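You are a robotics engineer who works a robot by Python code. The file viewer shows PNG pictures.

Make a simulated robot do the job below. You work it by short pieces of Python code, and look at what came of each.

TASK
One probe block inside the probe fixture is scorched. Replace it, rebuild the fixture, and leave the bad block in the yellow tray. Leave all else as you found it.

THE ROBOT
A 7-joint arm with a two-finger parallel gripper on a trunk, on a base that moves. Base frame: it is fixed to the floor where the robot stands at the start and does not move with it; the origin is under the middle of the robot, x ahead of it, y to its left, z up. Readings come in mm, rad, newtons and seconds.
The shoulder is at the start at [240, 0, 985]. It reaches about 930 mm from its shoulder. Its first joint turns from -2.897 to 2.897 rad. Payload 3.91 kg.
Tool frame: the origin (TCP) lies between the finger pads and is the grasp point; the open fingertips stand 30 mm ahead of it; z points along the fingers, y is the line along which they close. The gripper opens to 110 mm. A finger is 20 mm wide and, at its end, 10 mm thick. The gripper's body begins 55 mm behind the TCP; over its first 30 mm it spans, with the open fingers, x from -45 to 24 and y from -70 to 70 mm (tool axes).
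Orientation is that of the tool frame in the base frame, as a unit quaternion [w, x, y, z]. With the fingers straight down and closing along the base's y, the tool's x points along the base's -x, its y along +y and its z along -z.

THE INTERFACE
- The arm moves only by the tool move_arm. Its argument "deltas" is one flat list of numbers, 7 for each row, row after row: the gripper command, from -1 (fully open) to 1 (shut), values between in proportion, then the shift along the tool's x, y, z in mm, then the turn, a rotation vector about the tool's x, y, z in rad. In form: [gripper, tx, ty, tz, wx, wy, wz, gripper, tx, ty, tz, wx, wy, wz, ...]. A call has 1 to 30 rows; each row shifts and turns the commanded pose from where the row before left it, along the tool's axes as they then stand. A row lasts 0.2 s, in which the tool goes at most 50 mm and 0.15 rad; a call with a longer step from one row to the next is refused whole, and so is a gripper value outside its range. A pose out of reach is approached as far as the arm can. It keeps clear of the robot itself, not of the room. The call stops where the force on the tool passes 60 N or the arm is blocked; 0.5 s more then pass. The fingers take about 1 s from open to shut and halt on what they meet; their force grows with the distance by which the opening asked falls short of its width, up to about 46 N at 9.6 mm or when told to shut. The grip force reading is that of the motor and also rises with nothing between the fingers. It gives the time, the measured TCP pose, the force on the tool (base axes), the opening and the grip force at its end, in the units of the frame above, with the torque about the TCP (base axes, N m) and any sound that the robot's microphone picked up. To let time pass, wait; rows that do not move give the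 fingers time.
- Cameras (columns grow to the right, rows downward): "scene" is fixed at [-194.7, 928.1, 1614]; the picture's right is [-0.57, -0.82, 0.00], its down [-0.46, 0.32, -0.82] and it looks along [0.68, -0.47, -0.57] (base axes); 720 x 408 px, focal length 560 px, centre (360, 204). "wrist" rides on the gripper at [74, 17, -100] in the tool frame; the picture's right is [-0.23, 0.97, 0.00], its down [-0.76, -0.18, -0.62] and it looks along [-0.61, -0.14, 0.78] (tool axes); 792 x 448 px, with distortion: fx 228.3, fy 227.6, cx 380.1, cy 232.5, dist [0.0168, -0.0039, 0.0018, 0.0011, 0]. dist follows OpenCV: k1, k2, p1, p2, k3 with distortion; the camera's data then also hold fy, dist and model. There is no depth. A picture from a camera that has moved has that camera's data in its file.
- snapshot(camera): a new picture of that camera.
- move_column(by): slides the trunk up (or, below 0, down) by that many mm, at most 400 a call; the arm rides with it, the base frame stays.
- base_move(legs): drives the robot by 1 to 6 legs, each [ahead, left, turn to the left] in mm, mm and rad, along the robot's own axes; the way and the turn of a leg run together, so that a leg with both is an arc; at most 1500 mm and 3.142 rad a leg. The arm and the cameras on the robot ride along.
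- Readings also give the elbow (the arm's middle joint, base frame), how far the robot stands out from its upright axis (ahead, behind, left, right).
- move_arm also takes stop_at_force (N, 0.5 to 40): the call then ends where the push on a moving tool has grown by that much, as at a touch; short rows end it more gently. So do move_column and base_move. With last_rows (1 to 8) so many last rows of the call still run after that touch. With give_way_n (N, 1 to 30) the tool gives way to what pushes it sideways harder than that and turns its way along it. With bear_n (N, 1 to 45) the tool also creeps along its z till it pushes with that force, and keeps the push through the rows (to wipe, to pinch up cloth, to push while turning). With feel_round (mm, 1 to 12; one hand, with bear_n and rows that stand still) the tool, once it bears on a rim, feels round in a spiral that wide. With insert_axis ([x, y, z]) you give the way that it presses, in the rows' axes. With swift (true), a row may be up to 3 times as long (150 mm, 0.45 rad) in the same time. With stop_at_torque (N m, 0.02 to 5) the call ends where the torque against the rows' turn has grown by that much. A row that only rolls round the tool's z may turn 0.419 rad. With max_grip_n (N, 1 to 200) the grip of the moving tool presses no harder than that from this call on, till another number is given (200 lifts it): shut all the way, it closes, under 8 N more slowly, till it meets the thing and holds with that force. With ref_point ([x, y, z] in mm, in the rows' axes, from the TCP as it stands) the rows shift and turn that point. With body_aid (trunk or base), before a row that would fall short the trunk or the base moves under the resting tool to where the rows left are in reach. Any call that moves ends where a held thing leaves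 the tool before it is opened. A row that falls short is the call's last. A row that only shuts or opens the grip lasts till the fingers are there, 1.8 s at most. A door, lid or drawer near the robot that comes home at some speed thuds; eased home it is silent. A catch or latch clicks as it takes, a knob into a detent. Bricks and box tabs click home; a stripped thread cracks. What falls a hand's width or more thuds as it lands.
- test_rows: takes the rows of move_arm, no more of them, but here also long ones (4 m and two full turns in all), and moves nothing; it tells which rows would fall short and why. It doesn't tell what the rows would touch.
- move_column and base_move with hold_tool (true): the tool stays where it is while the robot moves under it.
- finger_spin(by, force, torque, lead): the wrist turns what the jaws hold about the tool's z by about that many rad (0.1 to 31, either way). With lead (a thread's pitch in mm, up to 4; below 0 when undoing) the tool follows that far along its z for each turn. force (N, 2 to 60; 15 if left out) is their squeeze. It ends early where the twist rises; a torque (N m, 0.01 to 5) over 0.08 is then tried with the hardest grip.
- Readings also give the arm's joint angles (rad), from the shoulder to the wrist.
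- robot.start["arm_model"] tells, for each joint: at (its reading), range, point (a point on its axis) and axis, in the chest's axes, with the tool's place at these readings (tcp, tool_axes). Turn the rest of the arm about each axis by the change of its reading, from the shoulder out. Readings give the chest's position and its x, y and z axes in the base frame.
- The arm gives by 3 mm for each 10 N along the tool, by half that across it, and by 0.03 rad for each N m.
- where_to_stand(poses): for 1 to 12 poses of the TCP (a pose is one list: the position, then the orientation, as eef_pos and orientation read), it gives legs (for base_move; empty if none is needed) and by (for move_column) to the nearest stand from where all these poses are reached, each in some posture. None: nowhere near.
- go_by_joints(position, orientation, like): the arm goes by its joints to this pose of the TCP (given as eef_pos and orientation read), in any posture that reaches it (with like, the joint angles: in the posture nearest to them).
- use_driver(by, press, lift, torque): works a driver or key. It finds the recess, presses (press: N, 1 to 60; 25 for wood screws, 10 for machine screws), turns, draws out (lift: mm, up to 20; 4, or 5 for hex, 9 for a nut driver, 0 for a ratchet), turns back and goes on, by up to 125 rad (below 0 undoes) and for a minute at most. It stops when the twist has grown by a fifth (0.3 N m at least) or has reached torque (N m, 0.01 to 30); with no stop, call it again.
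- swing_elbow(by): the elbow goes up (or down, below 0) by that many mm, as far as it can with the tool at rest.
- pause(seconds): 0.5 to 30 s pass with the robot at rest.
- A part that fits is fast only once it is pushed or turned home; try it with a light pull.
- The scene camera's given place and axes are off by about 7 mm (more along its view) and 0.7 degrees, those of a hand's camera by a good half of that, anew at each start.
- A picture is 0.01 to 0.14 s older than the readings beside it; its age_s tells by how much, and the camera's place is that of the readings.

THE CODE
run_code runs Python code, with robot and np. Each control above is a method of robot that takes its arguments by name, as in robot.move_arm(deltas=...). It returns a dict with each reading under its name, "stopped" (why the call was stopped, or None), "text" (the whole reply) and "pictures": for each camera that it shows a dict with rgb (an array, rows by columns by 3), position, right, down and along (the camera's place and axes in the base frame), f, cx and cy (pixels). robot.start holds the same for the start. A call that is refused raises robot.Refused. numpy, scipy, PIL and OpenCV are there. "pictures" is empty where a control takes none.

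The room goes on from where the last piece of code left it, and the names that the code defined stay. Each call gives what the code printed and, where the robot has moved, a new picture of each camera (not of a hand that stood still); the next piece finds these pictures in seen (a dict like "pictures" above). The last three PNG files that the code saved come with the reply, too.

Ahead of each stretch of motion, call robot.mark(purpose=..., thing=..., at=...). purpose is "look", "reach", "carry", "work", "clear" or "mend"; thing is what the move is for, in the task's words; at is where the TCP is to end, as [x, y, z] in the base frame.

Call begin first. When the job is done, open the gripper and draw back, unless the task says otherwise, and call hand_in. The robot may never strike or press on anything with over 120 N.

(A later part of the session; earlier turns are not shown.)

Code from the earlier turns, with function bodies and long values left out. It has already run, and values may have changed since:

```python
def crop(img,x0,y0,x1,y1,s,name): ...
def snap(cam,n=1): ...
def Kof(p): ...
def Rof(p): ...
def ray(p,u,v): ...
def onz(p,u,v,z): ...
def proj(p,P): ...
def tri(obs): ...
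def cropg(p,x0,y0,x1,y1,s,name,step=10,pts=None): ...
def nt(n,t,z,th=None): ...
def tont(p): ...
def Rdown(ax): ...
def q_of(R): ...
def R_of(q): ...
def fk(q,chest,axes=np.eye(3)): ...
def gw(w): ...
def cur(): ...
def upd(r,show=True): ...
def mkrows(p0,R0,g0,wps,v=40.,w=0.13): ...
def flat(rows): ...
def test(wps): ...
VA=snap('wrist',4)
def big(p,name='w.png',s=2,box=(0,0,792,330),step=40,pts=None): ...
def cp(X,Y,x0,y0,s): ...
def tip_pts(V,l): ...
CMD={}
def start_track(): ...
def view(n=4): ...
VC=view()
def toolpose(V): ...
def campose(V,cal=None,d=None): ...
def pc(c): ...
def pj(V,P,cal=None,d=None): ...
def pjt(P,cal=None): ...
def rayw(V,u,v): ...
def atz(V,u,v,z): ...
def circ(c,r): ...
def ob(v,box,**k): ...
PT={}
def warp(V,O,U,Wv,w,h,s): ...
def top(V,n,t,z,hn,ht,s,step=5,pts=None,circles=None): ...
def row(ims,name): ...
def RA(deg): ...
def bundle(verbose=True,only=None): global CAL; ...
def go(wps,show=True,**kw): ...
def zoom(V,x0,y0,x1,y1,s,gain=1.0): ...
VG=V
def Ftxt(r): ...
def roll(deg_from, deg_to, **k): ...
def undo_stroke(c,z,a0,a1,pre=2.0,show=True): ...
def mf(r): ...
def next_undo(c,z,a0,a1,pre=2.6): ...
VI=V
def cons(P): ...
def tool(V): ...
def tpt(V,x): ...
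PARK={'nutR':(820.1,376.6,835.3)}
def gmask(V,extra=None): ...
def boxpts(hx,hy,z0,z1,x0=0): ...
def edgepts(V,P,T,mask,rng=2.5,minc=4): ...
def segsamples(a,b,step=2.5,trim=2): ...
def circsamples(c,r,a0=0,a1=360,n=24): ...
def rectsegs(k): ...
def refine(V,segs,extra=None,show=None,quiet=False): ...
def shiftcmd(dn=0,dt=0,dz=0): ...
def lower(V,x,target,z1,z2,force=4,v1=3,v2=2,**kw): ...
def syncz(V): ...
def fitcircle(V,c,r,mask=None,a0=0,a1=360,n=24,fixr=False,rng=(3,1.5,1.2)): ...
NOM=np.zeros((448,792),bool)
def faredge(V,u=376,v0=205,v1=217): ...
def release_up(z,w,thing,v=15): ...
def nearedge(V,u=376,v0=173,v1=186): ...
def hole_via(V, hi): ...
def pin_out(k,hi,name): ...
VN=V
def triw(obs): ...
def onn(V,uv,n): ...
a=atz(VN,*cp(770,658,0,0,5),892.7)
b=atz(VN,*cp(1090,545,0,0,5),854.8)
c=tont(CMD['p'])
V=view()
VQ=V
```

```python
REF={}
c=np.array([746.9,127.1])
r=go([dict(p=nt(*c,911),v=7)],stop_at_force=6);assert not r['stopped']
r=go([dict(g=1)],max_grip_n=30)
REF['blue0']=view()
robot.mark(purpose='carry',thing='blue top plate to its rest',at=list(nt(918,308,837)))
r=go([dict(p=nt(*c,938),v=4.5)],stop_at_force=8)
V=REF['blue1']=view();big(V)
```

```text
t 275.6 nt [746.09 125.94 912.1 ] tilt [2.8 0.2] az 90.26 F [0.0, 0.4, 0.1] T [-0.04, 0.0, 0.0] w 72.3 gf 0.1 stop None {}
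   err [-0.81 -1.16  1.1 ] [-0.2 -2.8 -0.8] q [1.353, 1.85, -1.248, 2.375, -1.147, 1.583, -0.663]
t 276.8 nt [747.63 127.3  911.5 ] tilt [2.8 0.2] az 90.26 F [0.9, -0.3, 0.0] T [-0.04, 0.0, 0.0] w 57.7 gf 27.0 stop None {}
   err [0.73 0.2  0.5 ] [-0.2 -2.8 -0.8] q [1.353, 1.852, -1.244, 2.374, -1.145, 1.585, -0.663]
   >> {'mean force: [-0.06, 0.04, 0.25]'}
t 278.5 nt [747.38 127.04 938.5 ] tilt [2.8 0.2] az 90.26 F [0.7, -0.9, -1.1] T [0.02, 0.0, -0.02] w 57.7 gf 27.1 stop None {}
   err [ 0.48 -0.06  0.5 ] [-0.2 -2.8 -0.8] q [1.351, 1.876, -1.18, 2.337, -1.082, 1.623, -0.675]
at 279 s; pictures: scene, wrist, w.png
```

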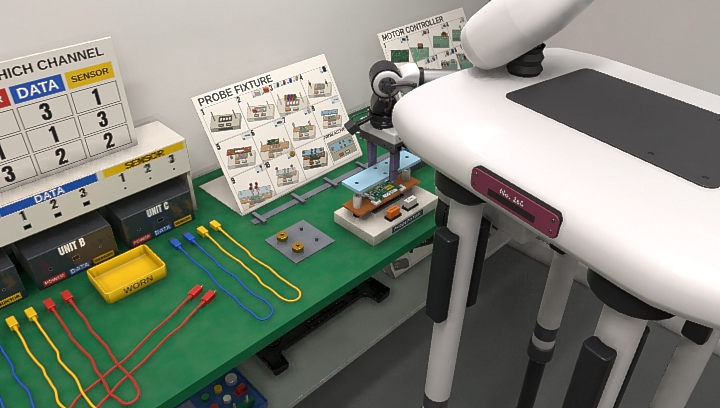

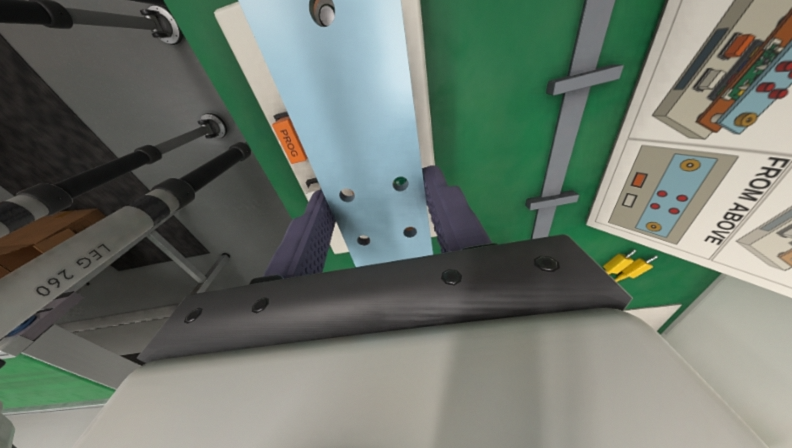

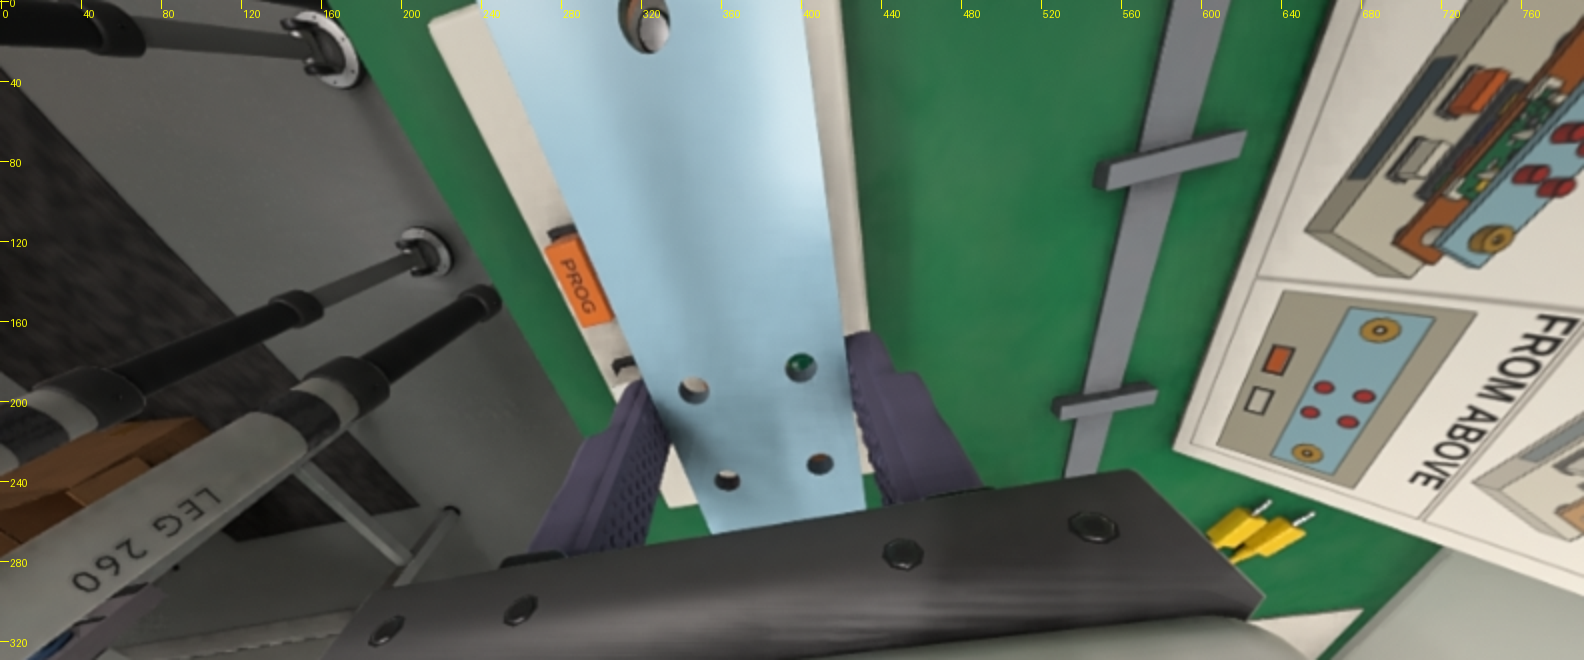

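```python
go([dict(p=nt(750,130,952),v=14),dict(p=nt(830,215,952),v=35),dict(p=nt(905,295,905),v=35),dict(p=nt(918,308,872),v=20),dict(p=nt(918,308,848),v=12)])
V=view();big(V)
r=go([dict(p=nt(918,308,833),v=3)],stop_at_force=4)
V=view();REF['blueP']=V;print(tool(V)[0])
```

```text
t 281.7 nt [918.92 307.24 848.4 ] tilt [2.8 0.2] az 90.26 F [0.0, -0.5, -2.3] T [0.01, -0.01, -0.01] w 57.7 gf 27.2 stop None {}
   err [ 0.92 -0.76  0.4 ] [-0.2 -2.8 -0.8] q [0.562, 1.841, -1.599, 1.862, -1.321, 1.466, -0.452]
t 283.3 nt [918.94 307.95 838.  ] tilt [ 1.5 -1.3] az 90.26 F [-0.3, 1.6, 0.2] T [0.08, 0.04, -0.01] w 57.7 gf 27.2 stop stopped in row 5: the force on the tool changed by as much as was asked; the commanded pose now lies on the row's line, as far along as the tool got {}
   err [ 0.94 -0.05  0.  ] [-1.5 -1.3 -0.8] q [0.559, 1.829, -1.618, 1.864, -1.337, 1.452, -0.449]
[919.05600728 307.89443418 838.80675801]
at 283 s; pictures: scene, wrist, w.png
```

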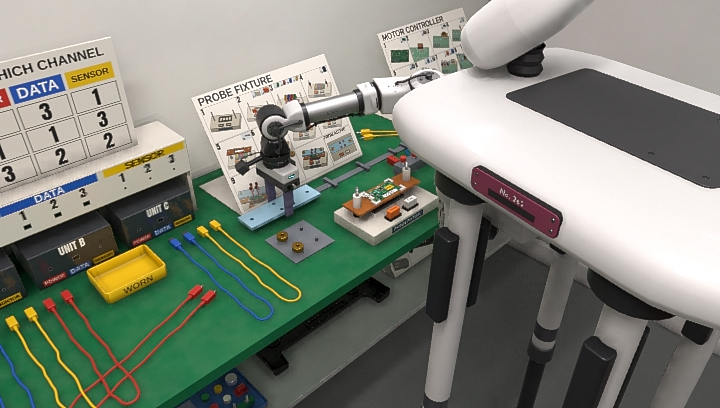

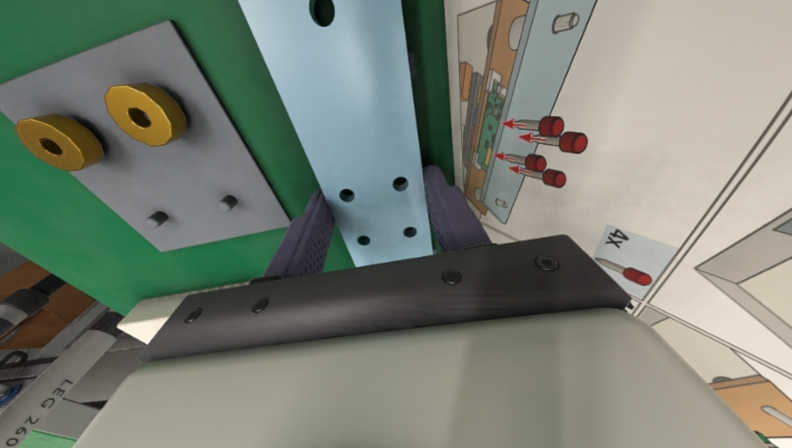

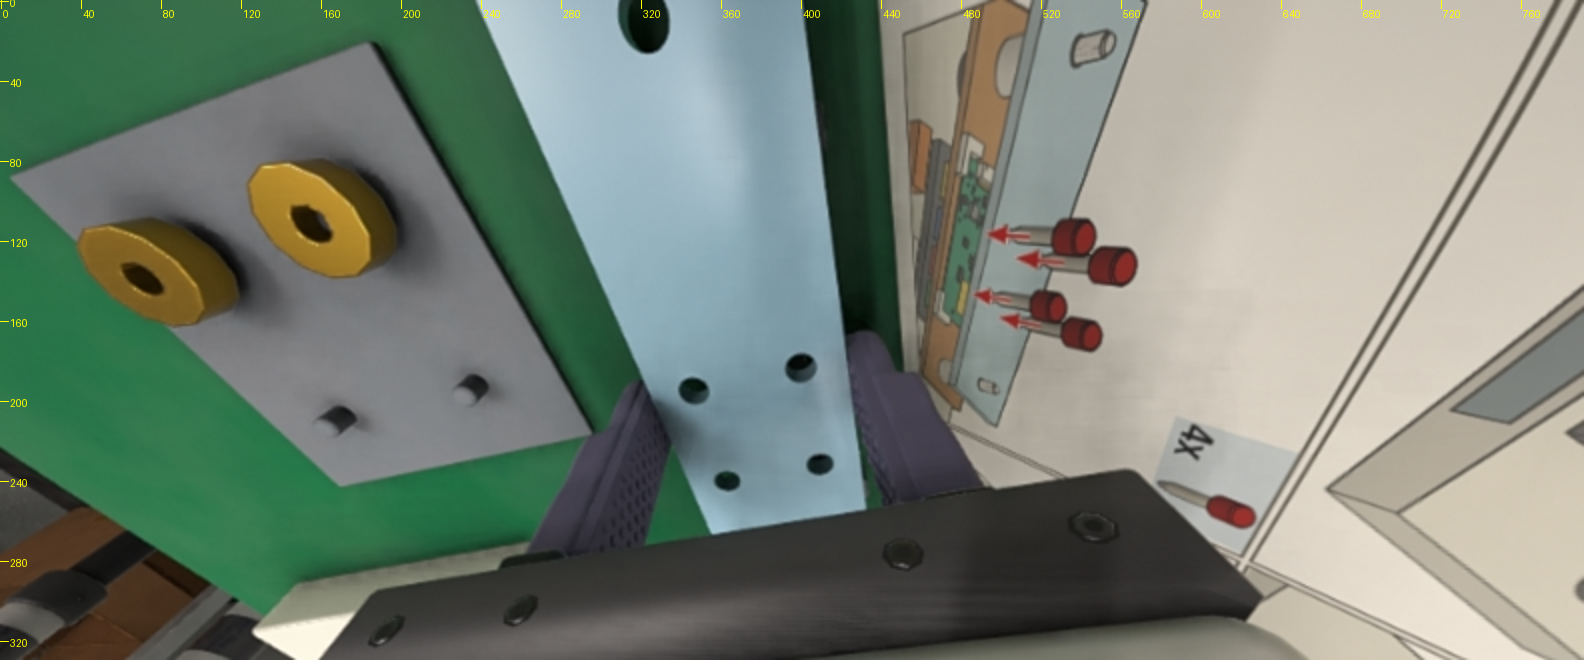

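```python
PARK['blue']=tuple(tool(V)[0]);syncz(V);shiftcmd(0.7,0,0)
release_up(866,66,'blue top plate')
robot.mark(purpose='reach',thing='left spacer',at=list(nt(746.5,212.6,896)))
go([dict(p=nt(890,295,915),v=40),dict(p=nt(780,230,952),v=42,g=gw(36)),dict(p=nt(746.5,212.6,950),v=20),dict(p=nt(746.5,212.6,940),v=10)])
V=view();VR=V;cropg(V,250,60,520,280,5,'a.png',10,pj(V,[PT['postL'],PT['br_a'],PT['br_b']]))
top(V,747,200,885.2,35,45,12,circles=[(746.5,212.6,10)]).save('b.png')
```

```text
t 286.9 nt [746.85 211.97 940.5 ] tilt [-1.3 -1.5] az 90.09 F [0.1, 0.1, 0.6] T [-0.01, 0.03, -0.03] w 35.5 gf 0.0 stop None {}
   err [ 0.35 -0.63  0.5 ] [-1.3  1.5 -3.6] q [1.075, 1.847, -1.154, 2.365, -1.079, 1.651, -0.368]
at 287 s; pictures: scene, wrist, a.png, b.png
```

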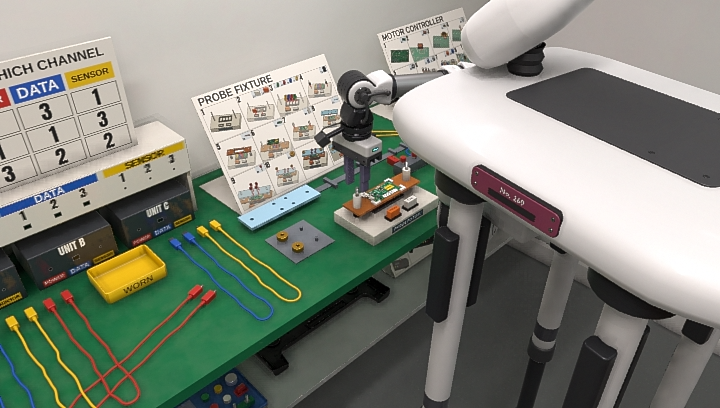

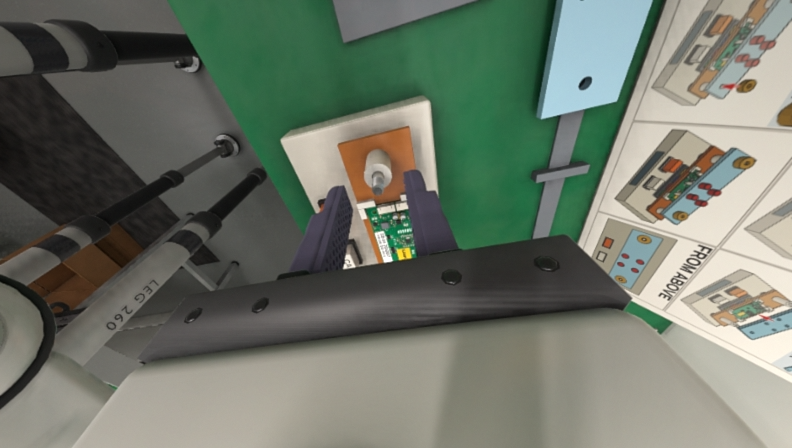

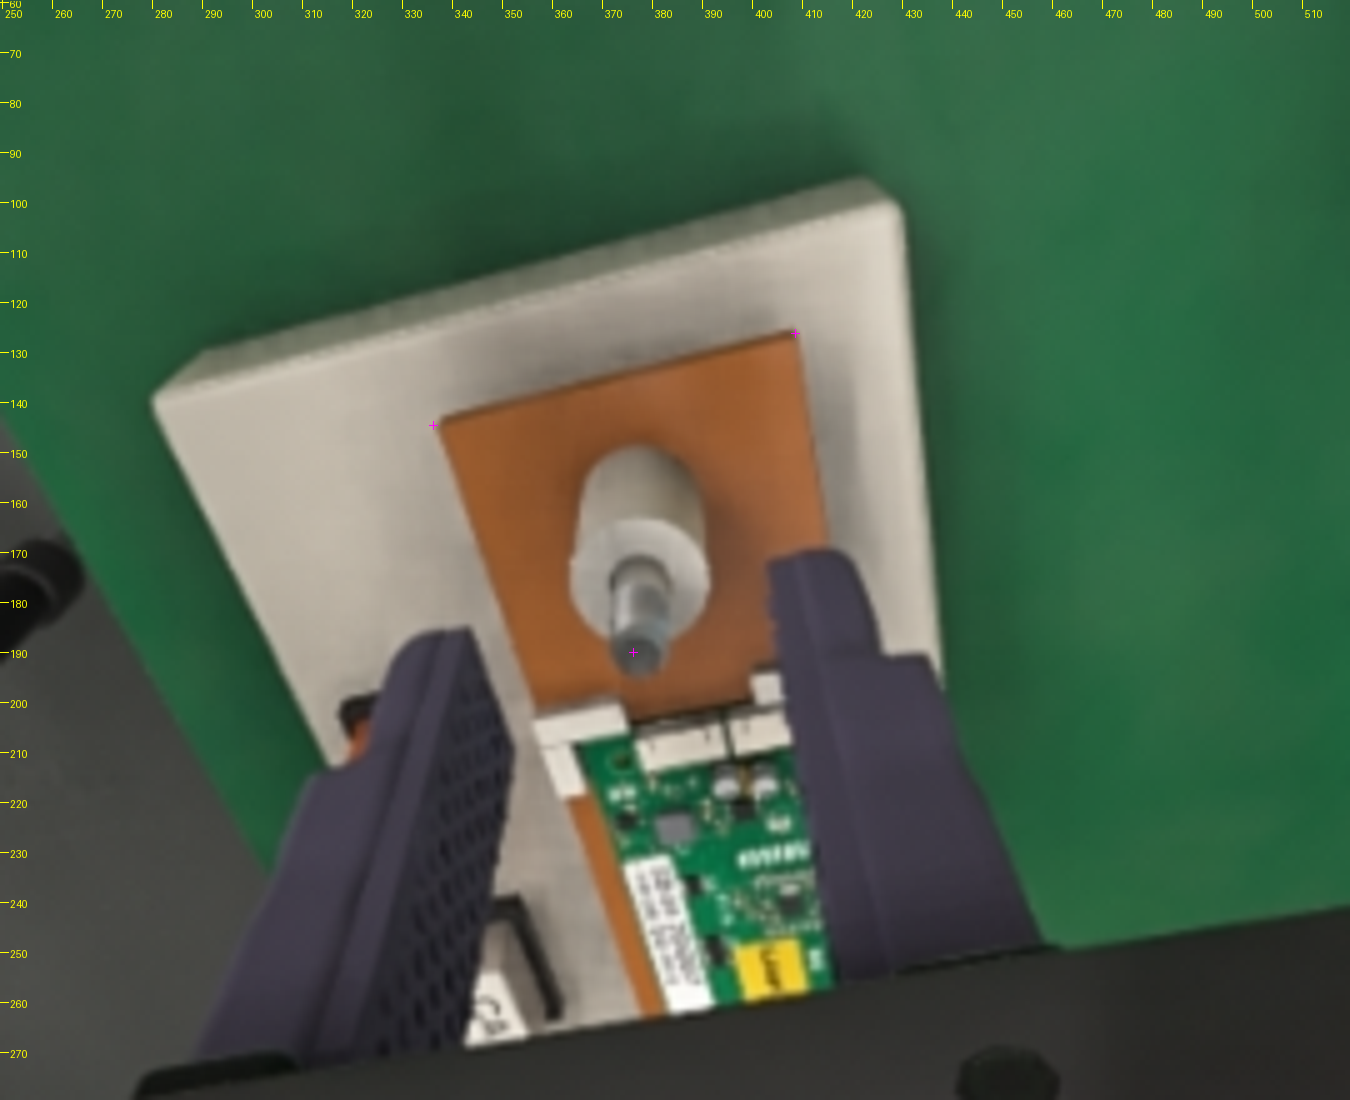

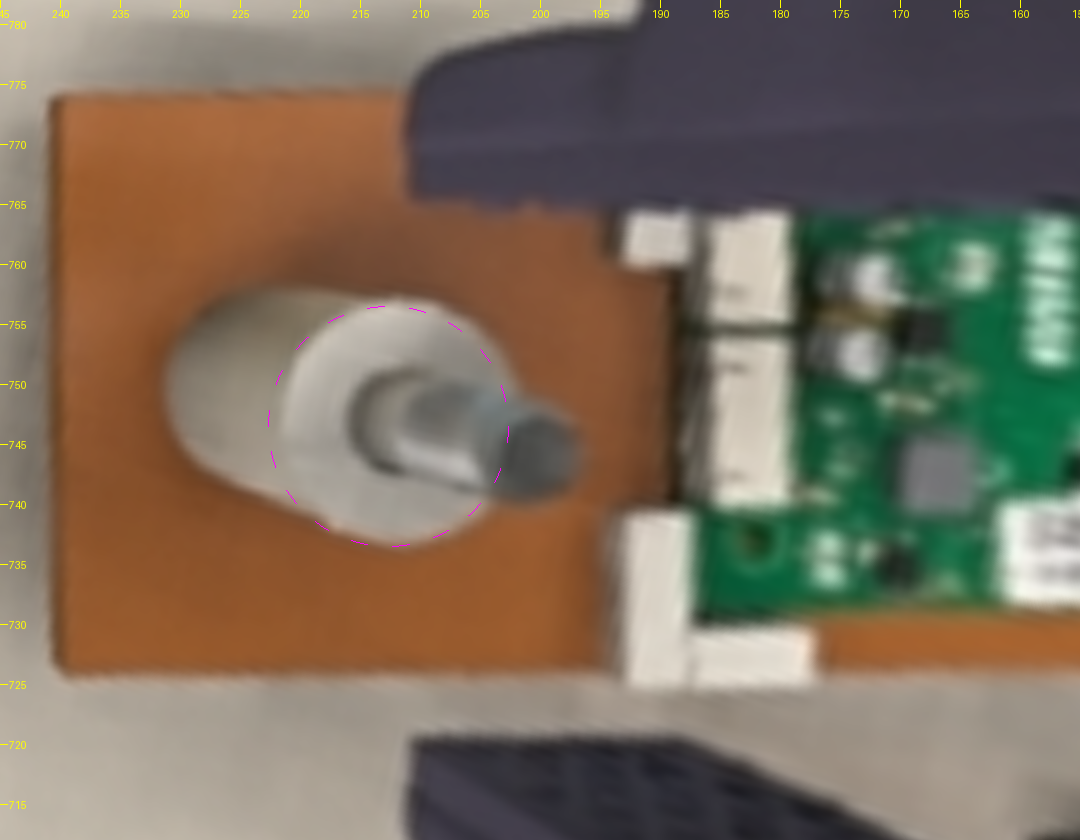

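```python
def spacer_out(c,peg,name,via):
    r=go([dict(p=nt(*c,912),v=14),dict(p=nt(*c,897.5),v=7)],show=True)
    r=go([dict(g=1)],max_grip_n=20);assert 17.5<r['width']<21
    V0=view(2);REF[name+'0']=V0
    robot.mark(purpose='carry',thing=name+' to its parking peg',at=list(nt(*peg[:2],845)))
    r=go([dict(p=nt(*c,908),v=5)],stop_at_force=8,show=False);assert not r['stopped']
    go([dict(p=nt(*c,958),v=17)]+via+[dict(p=nt(*peg[:2],885),v=25),dict(p=nt(*peg[:2],864),v=10)])
    V=view();refine(V,rectsegs('pp')+rectsegs('r1')[:0],boxpts(11,11,10,44))
    return V0,V
V0,V=spacer_out(np.array([746.6,212.3]),PT['pegC'],'left spacer',[dict(p=nt(750,245,962),v=33),dict(p=nt(763,312,920),v=35)])
print(tool(V0)[0],tpt(V,[0,0,43]),PT['pegC'])
cropg(V,300,120,460,260,7,'a.png',10,np.r_[pjt(circ([0,0,12.8],10)[::4]),pj(V,PT['pegC'])])
```

```text
t 288.5 nt [747.17 213.94 897.7 ] tilt [-1.3 -1.5] az 90.09 F [0.2, -0.3, 0.0] T [-0.01, 0.02, 0.03] w 35.5 gf 0.1 stop None {}
   err [0.57 1.64 0.2 ] [-1.3  1.5 -3.6] q [1.073, 1.805, -1.264, 2.419, -1.183, 1.592, -0.347]
t 289.8 nt [747.41 213.5  897.6 ] tilt [2.8 0.2] az 90.26 F [2.0, -0.9, 0.2] T [0.0, -0.03, 0.01] w 19.3 gf 17.0 stop None {}
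   err [0.81 1.2  0.1 ] [-0.2 -2.8 -0.8] q [1.075, 1.805, -1.262, 2.423, -1.187, 1.592, -0.351]
   >> {'mean force: [0.94, 0.16, 0.21]'}
t 293.8 nt [764.5  322.87 863.1 ] tilt [-1.5  1.3] az 90.58 F [-0.9, -0.1, -0.6] T [0.01, 0.02, -0.01] w 19.3 gf 17.4 stop None {}
   err [-0.84  0.6  -0.9 ] [1.5 1.3 4.9] q [0.684, 1.84, -1.426, 2.332, -1.276, 1.487, -0.089]
refine d [-0.32 -0.64  0.34  0.04  0.04  0.35] n [24, 40, 17, 32] res [0.1, -0.1, 0.2, -0.2] tool [764.01 322.89 863.77]
[746.44069679 213.13697287 898.17837677] [763.98671022 322.92769624 820.77239918] [765.33774138 322.27084127 811.58753071]
at 294 s; pictures: scene, wrist, a.png
```

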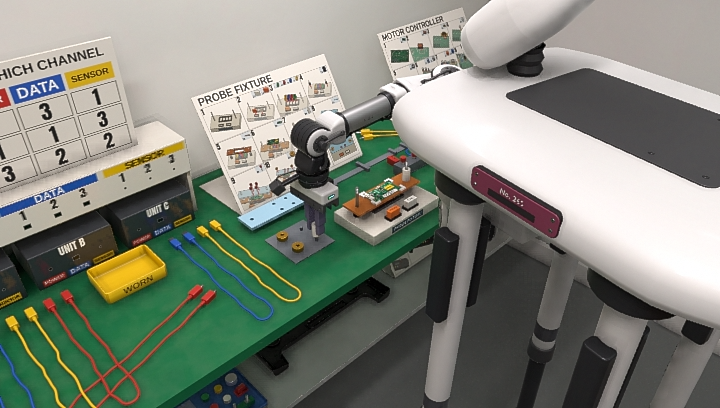

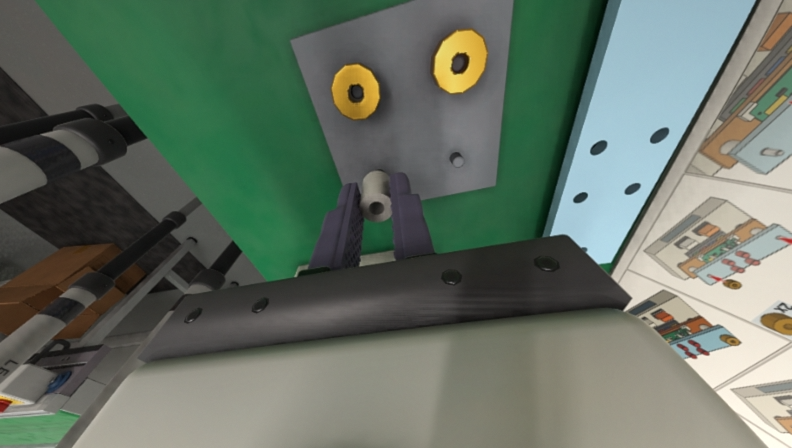

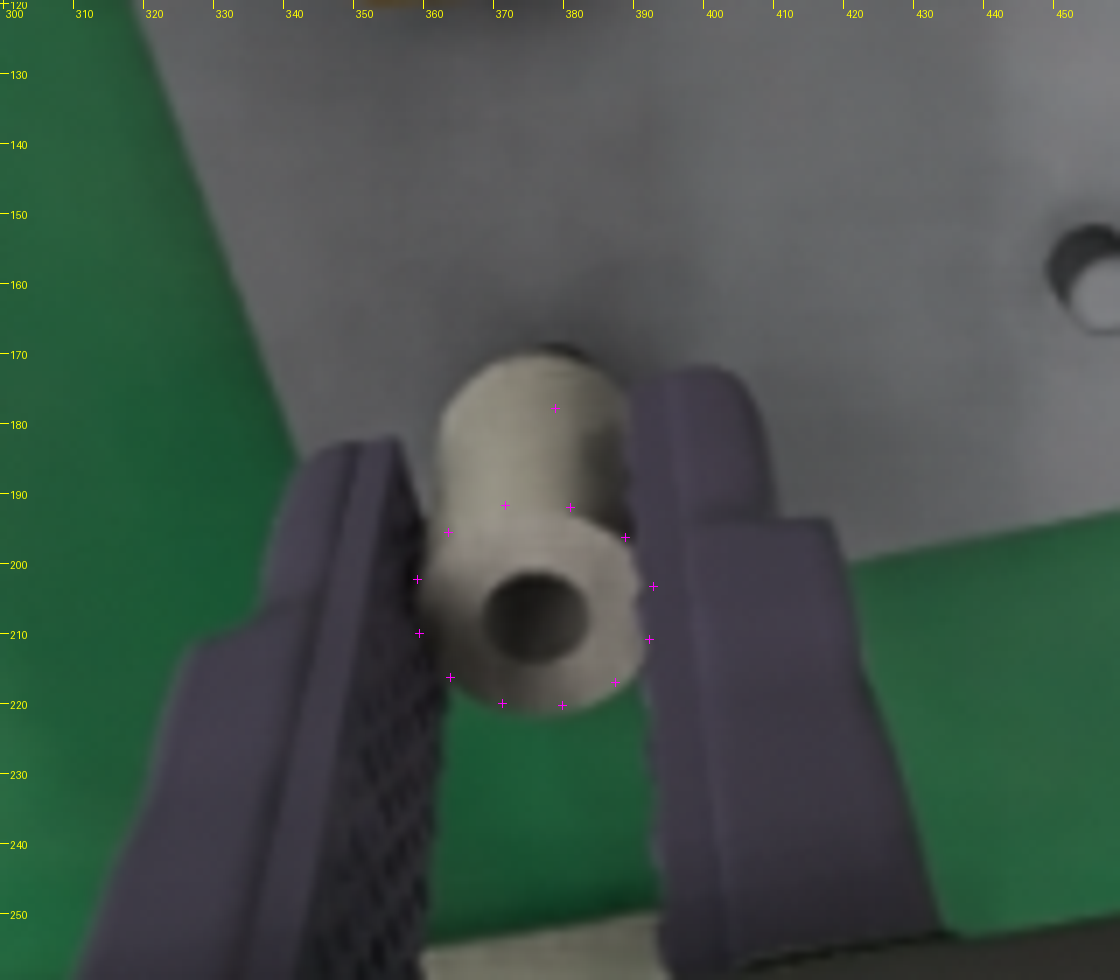

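```python
def inhand(V):
    W={k:V[k] for k in('rgb','r')};W['tp']=(np.zeros(3),np.array([[0,1,0],[1,0,0],[0,0,-1.]]));W['d']=np.zeros(6);return W   # (n,t,z)=(y,x,-z) of the tool
def ring_in_hand(V,z,r=4.5):
    c,rr=fitcircle(inhand(V),[0,0,-z],r,NOM);return np.array([c[1],c[0]]),rr
def setdown(V,x,zb,target,z1,z2,gain=0.7,force=4,v=3):
    d=np.array(target[:2])-tpt(V,[0,0,zb])[:2];off=tpt(V,[x[0],x[1],zb])[:2]-tpt(V,[0,0,zb])[:2]
    c=tont(CMD['p'])[:2]+gain*d-off;print('d',d.round(2),'off',off.round(2))
    return go([dict(p=nt(*c,z1),v=4),dict(p=nt(*c,z2),v=v)],stop_at_force=force)
x,rr=ring_in_hand(V,12.8);print(x,rr)
r=setdown(V,x,43,PT['pegC'],857,841)
V=view();refine(V,rectsegs('pp'),boxpts(11,11,10,44));PARK['spL']=tuple(tool(V)[0])
```

```text
[-0.83251273 -0.05780281] 4.374196468178966
d [ 1.35 -0.66] off [-0.05 -0.83]
t 295.9 nt [767.29 323.22 845.5 ] tilt [-1.5  1.3] az 90.58 F [0.4, -0.1, 0.6] T [-0.03, 0.02, 0.01] w 19.3 gf 17.4 stop stopped in row 8: the force on the tool changed by as much as was asked; the commanded pose now lies on the row's line, as far along as the tool got {}
   err [0.96 0.58 0.  ] [1.5 1.3 4.9] q [0.677, 1.824, -1.475, 2.339, -1.323, 1.464, -0.084]
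refine d [-1.23 -0.3   0.15  0.08  0.06  0.35] n [21, 39, 16, 32] res [0.1, -0.2, 0.2, -0.2] tool [765.78 322.97 846.09]
at 296 s; pictures: scene, wrist
```

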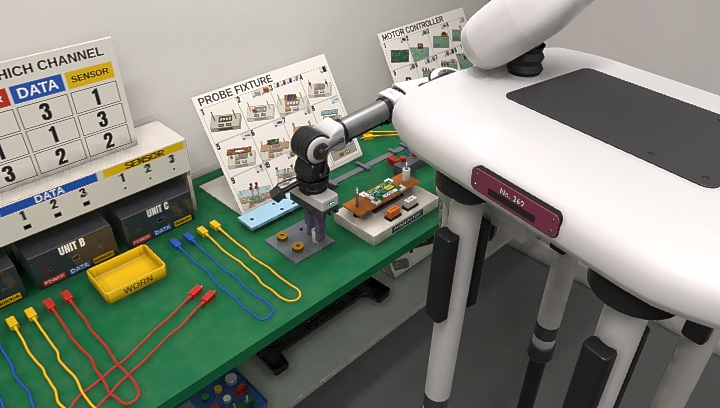

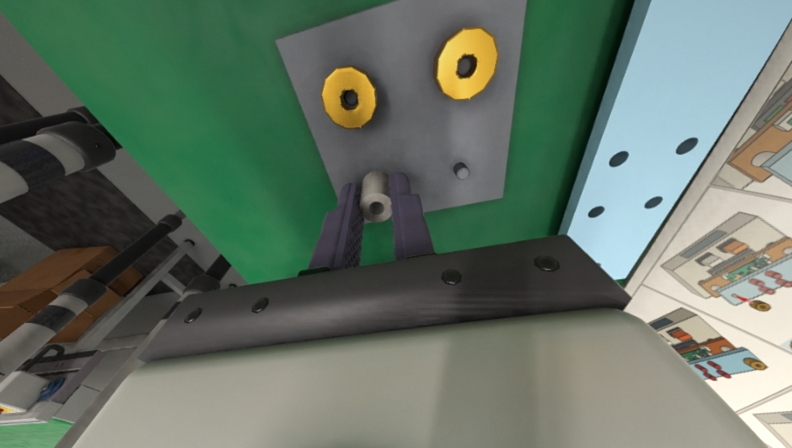

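```python
syncz(V);shiftcmd(0.3,0.4,0)
release_up(876,32,'left spacer')
robot.mark(purpose='reach',thing='right spacer',at=list(nt(747.8,41.9,897.5)))
go([dict(p=nt(763,305,925),v=40),dict(p=nt(757,255,955),v=40),dict(p=nt(749,70,955),v=47),dict(p=nt(747.8,41.9,948),v=15),dict(p=nt(747.8,41.9,938),v=10)])
V=view();VS=V;sc,sr=fitcircle(V,[747.8,41.9,885.2],10,NOM,-60,60,10,fixr=True);print(sc,tool(V)[0])
cropg(V,230,0,480,240,5,'b.png',10,pj(V,[PT['postR']]))
d=atz(V,*pj(V,[PT['postR']])[0],907.6)
V0,V=spacer_out(np.array([747.6,41.9]),PT['pegD'],'right spacer',[dict(p=nt(765,80,966),v=40),dict(p=nt(812,270,950),v=47),dict(p=nt(819,315,915),v=30)])
print(tool(V0)[0],tpt(V,[0,0,43]),PT['pegD'])
x,rr=ring_in_hand(V,12.8);print(x,rr)
cropg(V,300,120,460,260,7,'a.png',10,np.r_[pjt(circ([x[0],x[1],12.8],10)[::4]),pj(V,PT['pegD'])])
```

```text
t 300.1 nt [746.77  41.9  937.4 ] tilt [-1.5  1.3] az 90.58 F [-0.4, 0.7, 0.2] T [0.01, 0.0, -0.03] w 32.3 gf 0.0 stop None {}
   err [-1.03 -0.   -0.6 ] [1.5 1.3 4.9] q [1.508, 1.784, -1.197, 2.251, -1.166, 1.714, -0.929]
[747.63572752  42.64678297 885.2       ] [746.83236111  42.26428657 937.76708861]
t 301.4 nt [747.23  41.62 897.2 ] tilt [-1.5  1.3] az 90.58 F [0.3, 0.4, 0.3] T [0.0, 0.02, 0.01] w 32.3 gf 0.1 stop None {}
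   err [-0.37 -0.28 -0.3 ] [1.5 1.3 4.9] q [1.511, 1.737, -1.29, 2.299, -1.258, 1.665, -0.918]
t 302.8 nt [747.21  41.52 897.3 ] tilt [-1.5  1.3] az 90.58 F [-0.4, 0.2, -0.9] T [-0.02, -0.01, -0.04] w 19.3 gf 16.9 stop None {}
   err [-0.39 -0.38 -0.2 ] [1.5 1.3 4.9] q [1.513, 1.737, -1.29, 2.299, -1.258, 1.665, -0.918]
   >> {'mean force: [0.13, 0.13, -0.18]'}
t 307.7 nt [820.66 323.51 864.2 ] tilt [1.3 1.5] az 90.58 F [0.0, -0.1, -0.3] T [0.01, -0.01, -0.01] w 19.3 gf 17.0 stop None {}
   err [0.35 0.59 0.2 ] [ 1.3 -1.5  4.9] q [0.646, 1.855, -1.489, 2.169, -1.292, 1.477, -0.22]
refine d [-0.5  -0.48  0.54 -0.02  0.07  0.09] n [45, 38, 45] res [0.0, -0.0, -0.0] tool [819.31 322.65 864.15]
[747.21683849  41.88796257 897.2058218 ] [819.34603499 322.69016286 821.1532365 ] [820.30760413 322.92335334 811.61976467]
[ 0.25324915 -0.22953755] 4.40128305790634
at 308 s; pictures: scene, wrist, b.png, a.png
```

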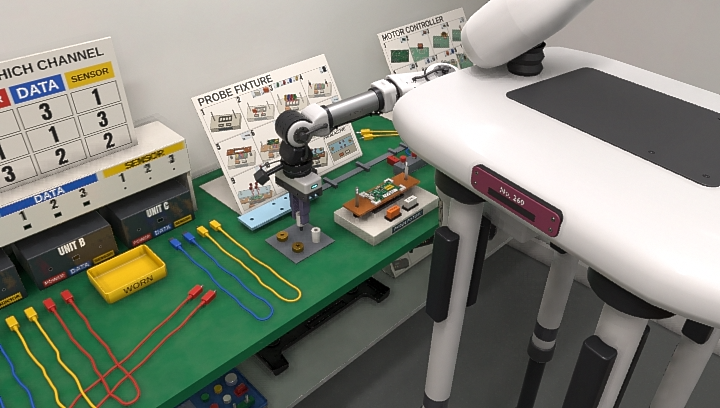

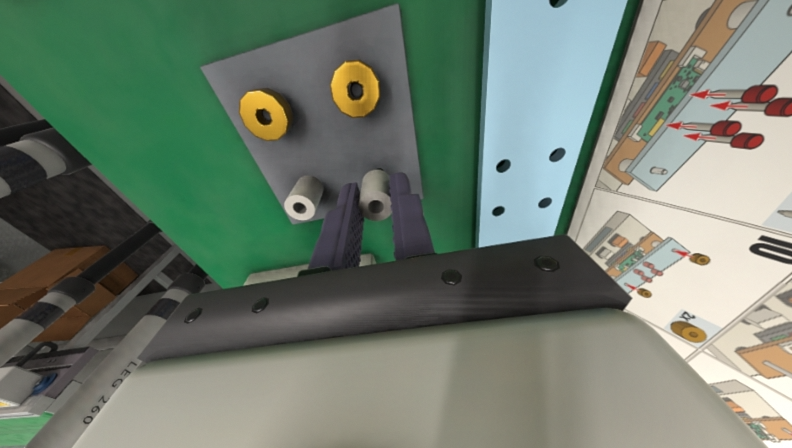

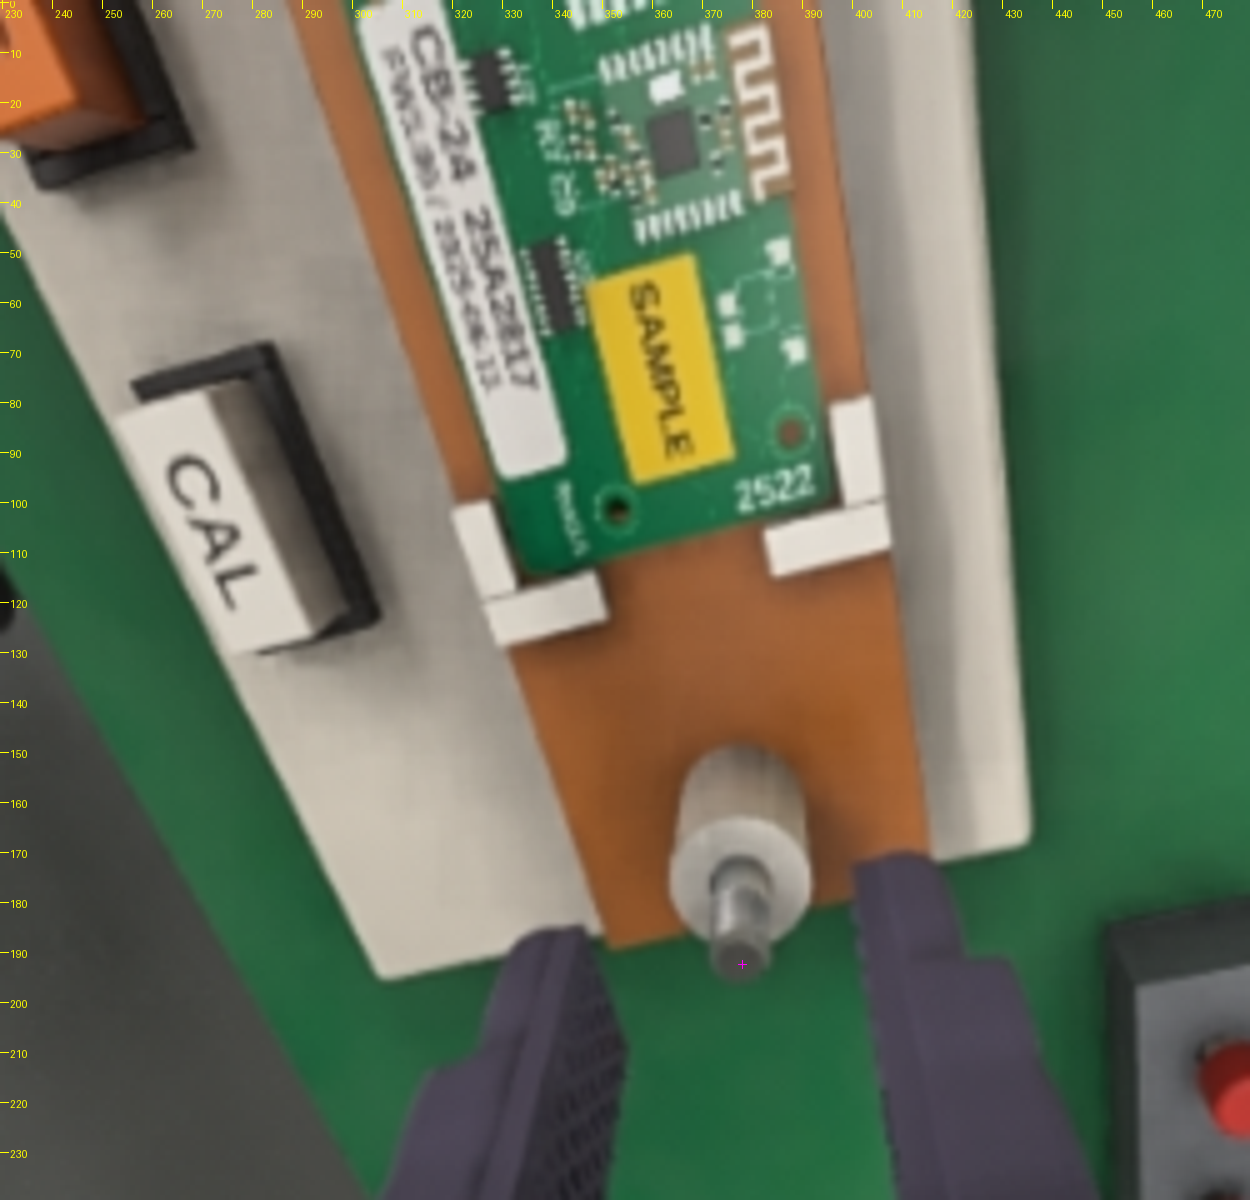

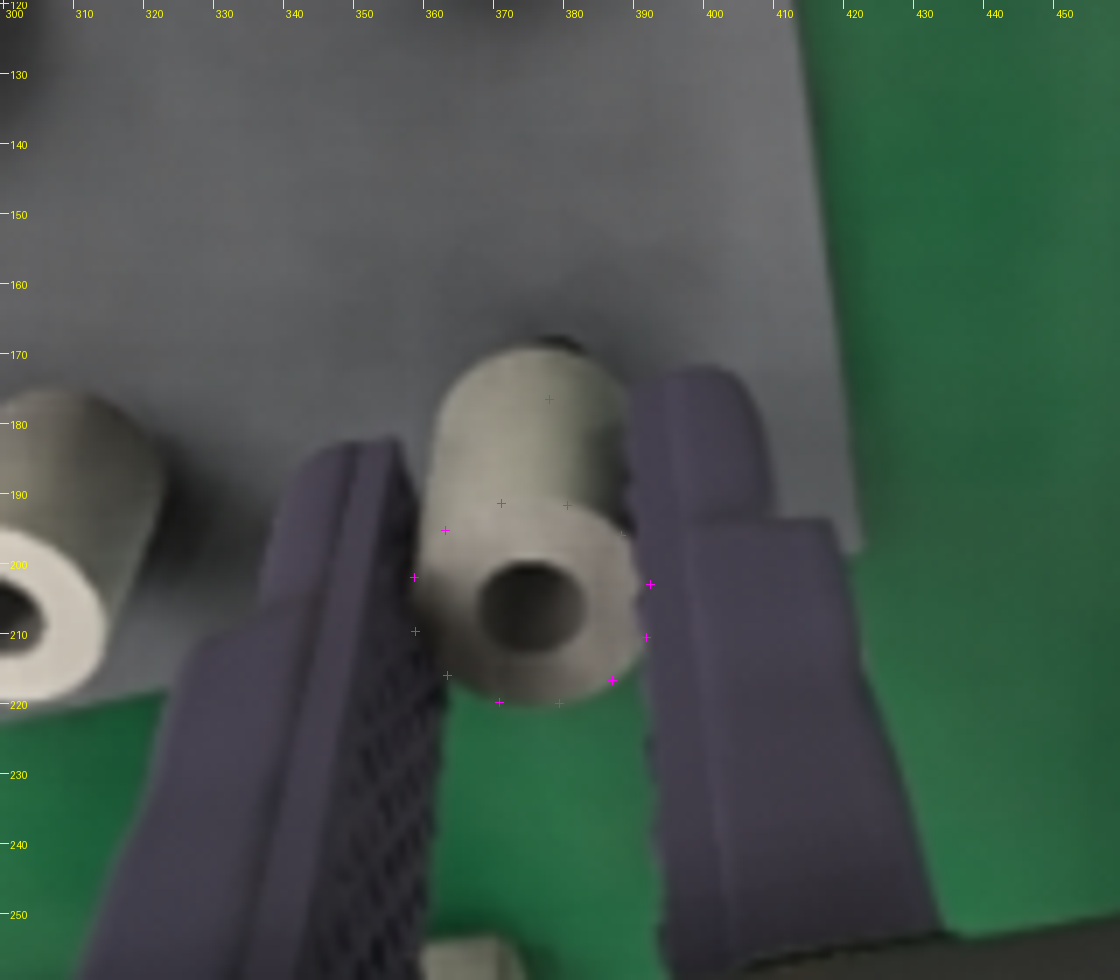

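```python
x,rr=ring_in_hand(V,12.3)
r=setdown(V,x,42.5,PT['pegD'],857,841)
V=view();refine(V,rectsegs('pp'),boxpts(11,11,10,44));PARK['spR']=tuple(tool(V)[0]);VT=V
cropg(VG,420,30,620,110,7,'a.png',10)
cropg(VQ,255,100,345,225,8,'b.png',10)
```

```text
d [0.96 0.23] off [-0.15  0.55]
t 309.1 nt [821.23 322.7  854.5 ] tilt [1.3 1.5] az 90.58 F [0.8, 0.1, 0.0] T [0.01, 0.0, 0.0] w 19.3 gf 16.6 stop stopped in row 5: the force on the tool changed by as much as was asked; the commanded pose now lies on the row's line, as far along as the tool got {}
   err [0.1  0.17 0.  ] [ 1.3 -1.5  4.9] q [0.641, 1.845, -1.511, 2.171, -1.312, 1.464, -0.216]
refine d [-0.48  0.38  0.02  0.01  0.02  0.25] n [43, 36, 5, 45] res [-0.1, 0.1, -0.1, 0.1] tool [820.36 322.6  854.71]
at 309 s; pictures: scene, wrist, a.png, b.png
```

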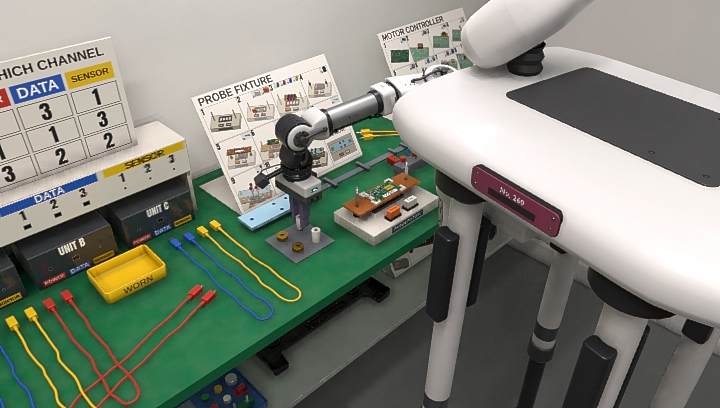

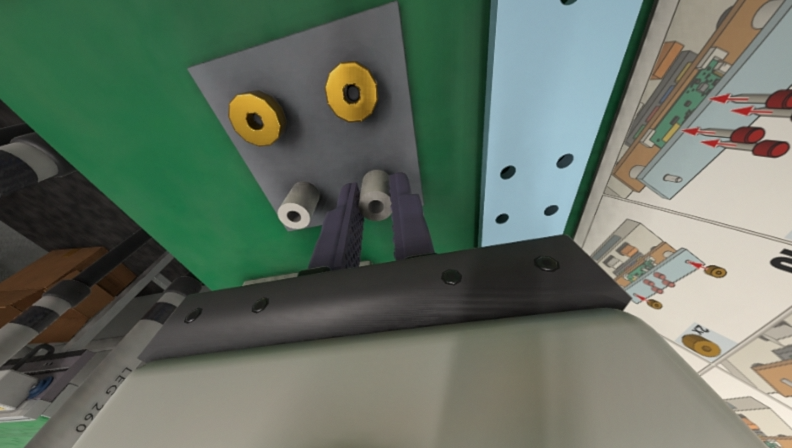

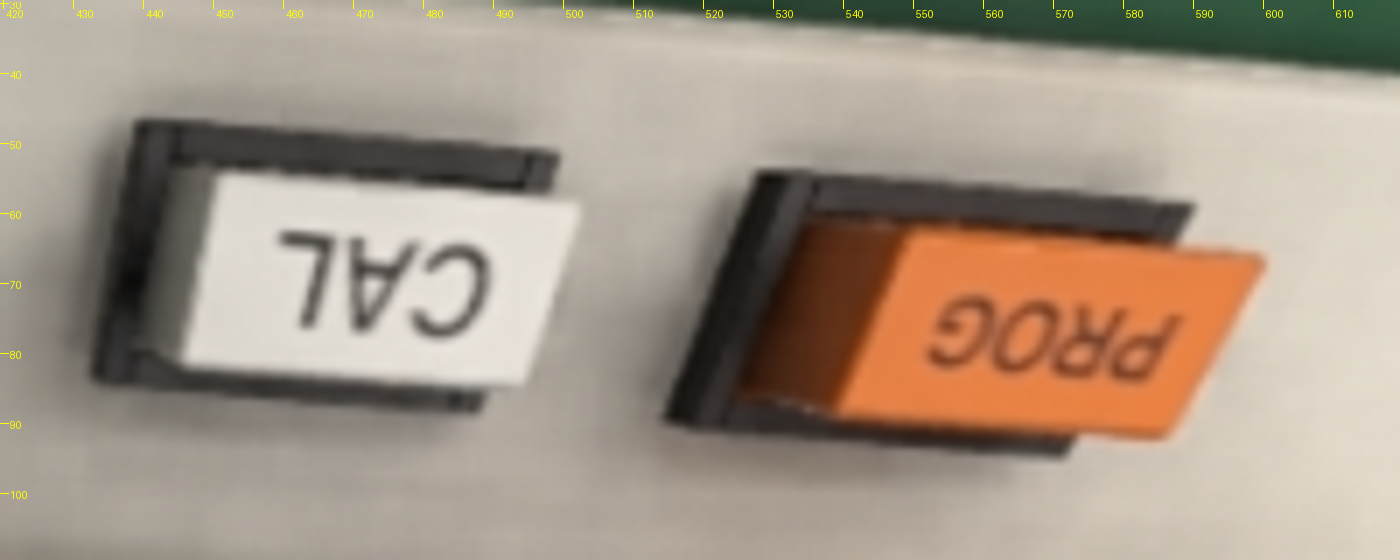

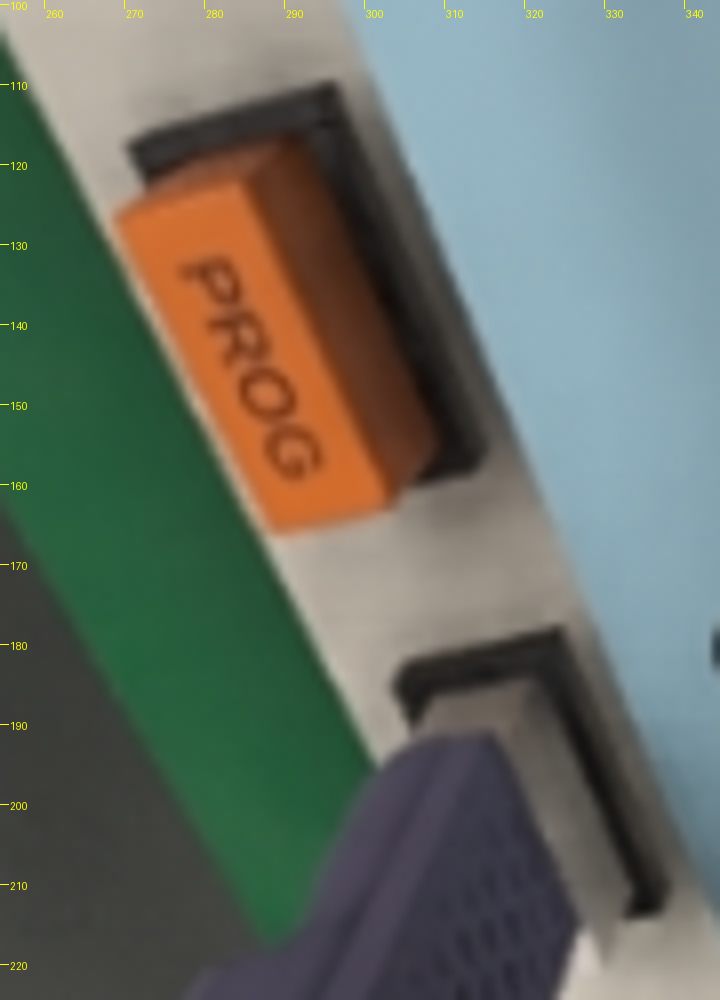

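```python
for nm,W in (('I',VI),('blueP',REF['blueP'])):
    if nm=='blueP': refine(W,rectsegs('pp'),boxpts(110,31,17,28))
    print(nm,fitcircle(W,PT['pegD'],3.5,NOM,fixr=False))
W=inhand(VT)
print('top',fitcircle(W,[0,0,-12.3],4.4,NOM),'bottom',fitcircle(W,[0,0,-42.6],10,NOM,35,160,14,fixr=True))
row([top(VI,820.3,322.9,811.6,10,10,24,step=2,circles=[(820.3,322.9,3.5)]),top(REF['blueP'],820.3,322.9,811.6,10,10,24,step=2,circles=[(820.3,322.9,3.5)]),top(REF['blueP'],765.3,322.3,811.6,10,10,24,step=2,circles=[(765.3,322.3,3.5)])],'a.png')
top(VT,820.3,322.9,812,18,18,24,step=2,circles=[(820.3,322.9,10)]).save('b.png')
```

```text
I (array([820.35096855, 322.65978496, 811.61976467]), np.float64(2.7375869169840574))
refine d [-0.43  0.28 -0.42  0.08 -0.43  0.37] n [38, 40, 38, 32] res [-0.0, 0.1, -0.0, 0.2] tool [918.63 308.17 838.38]
blueP (array([820.44051969, 322.30763422, 811.61976467]), np.float64(3.1616389037441737))
top (array([ -0.13407758,   0.55682491, -12.3       ]), np.float64(4.380805802481483)) bottom (array([ -0.11272298,   0.11682112, -42.6       ]), np.float64(10.000032683693004))
at 309 s; pictures: a.png, b.png
```

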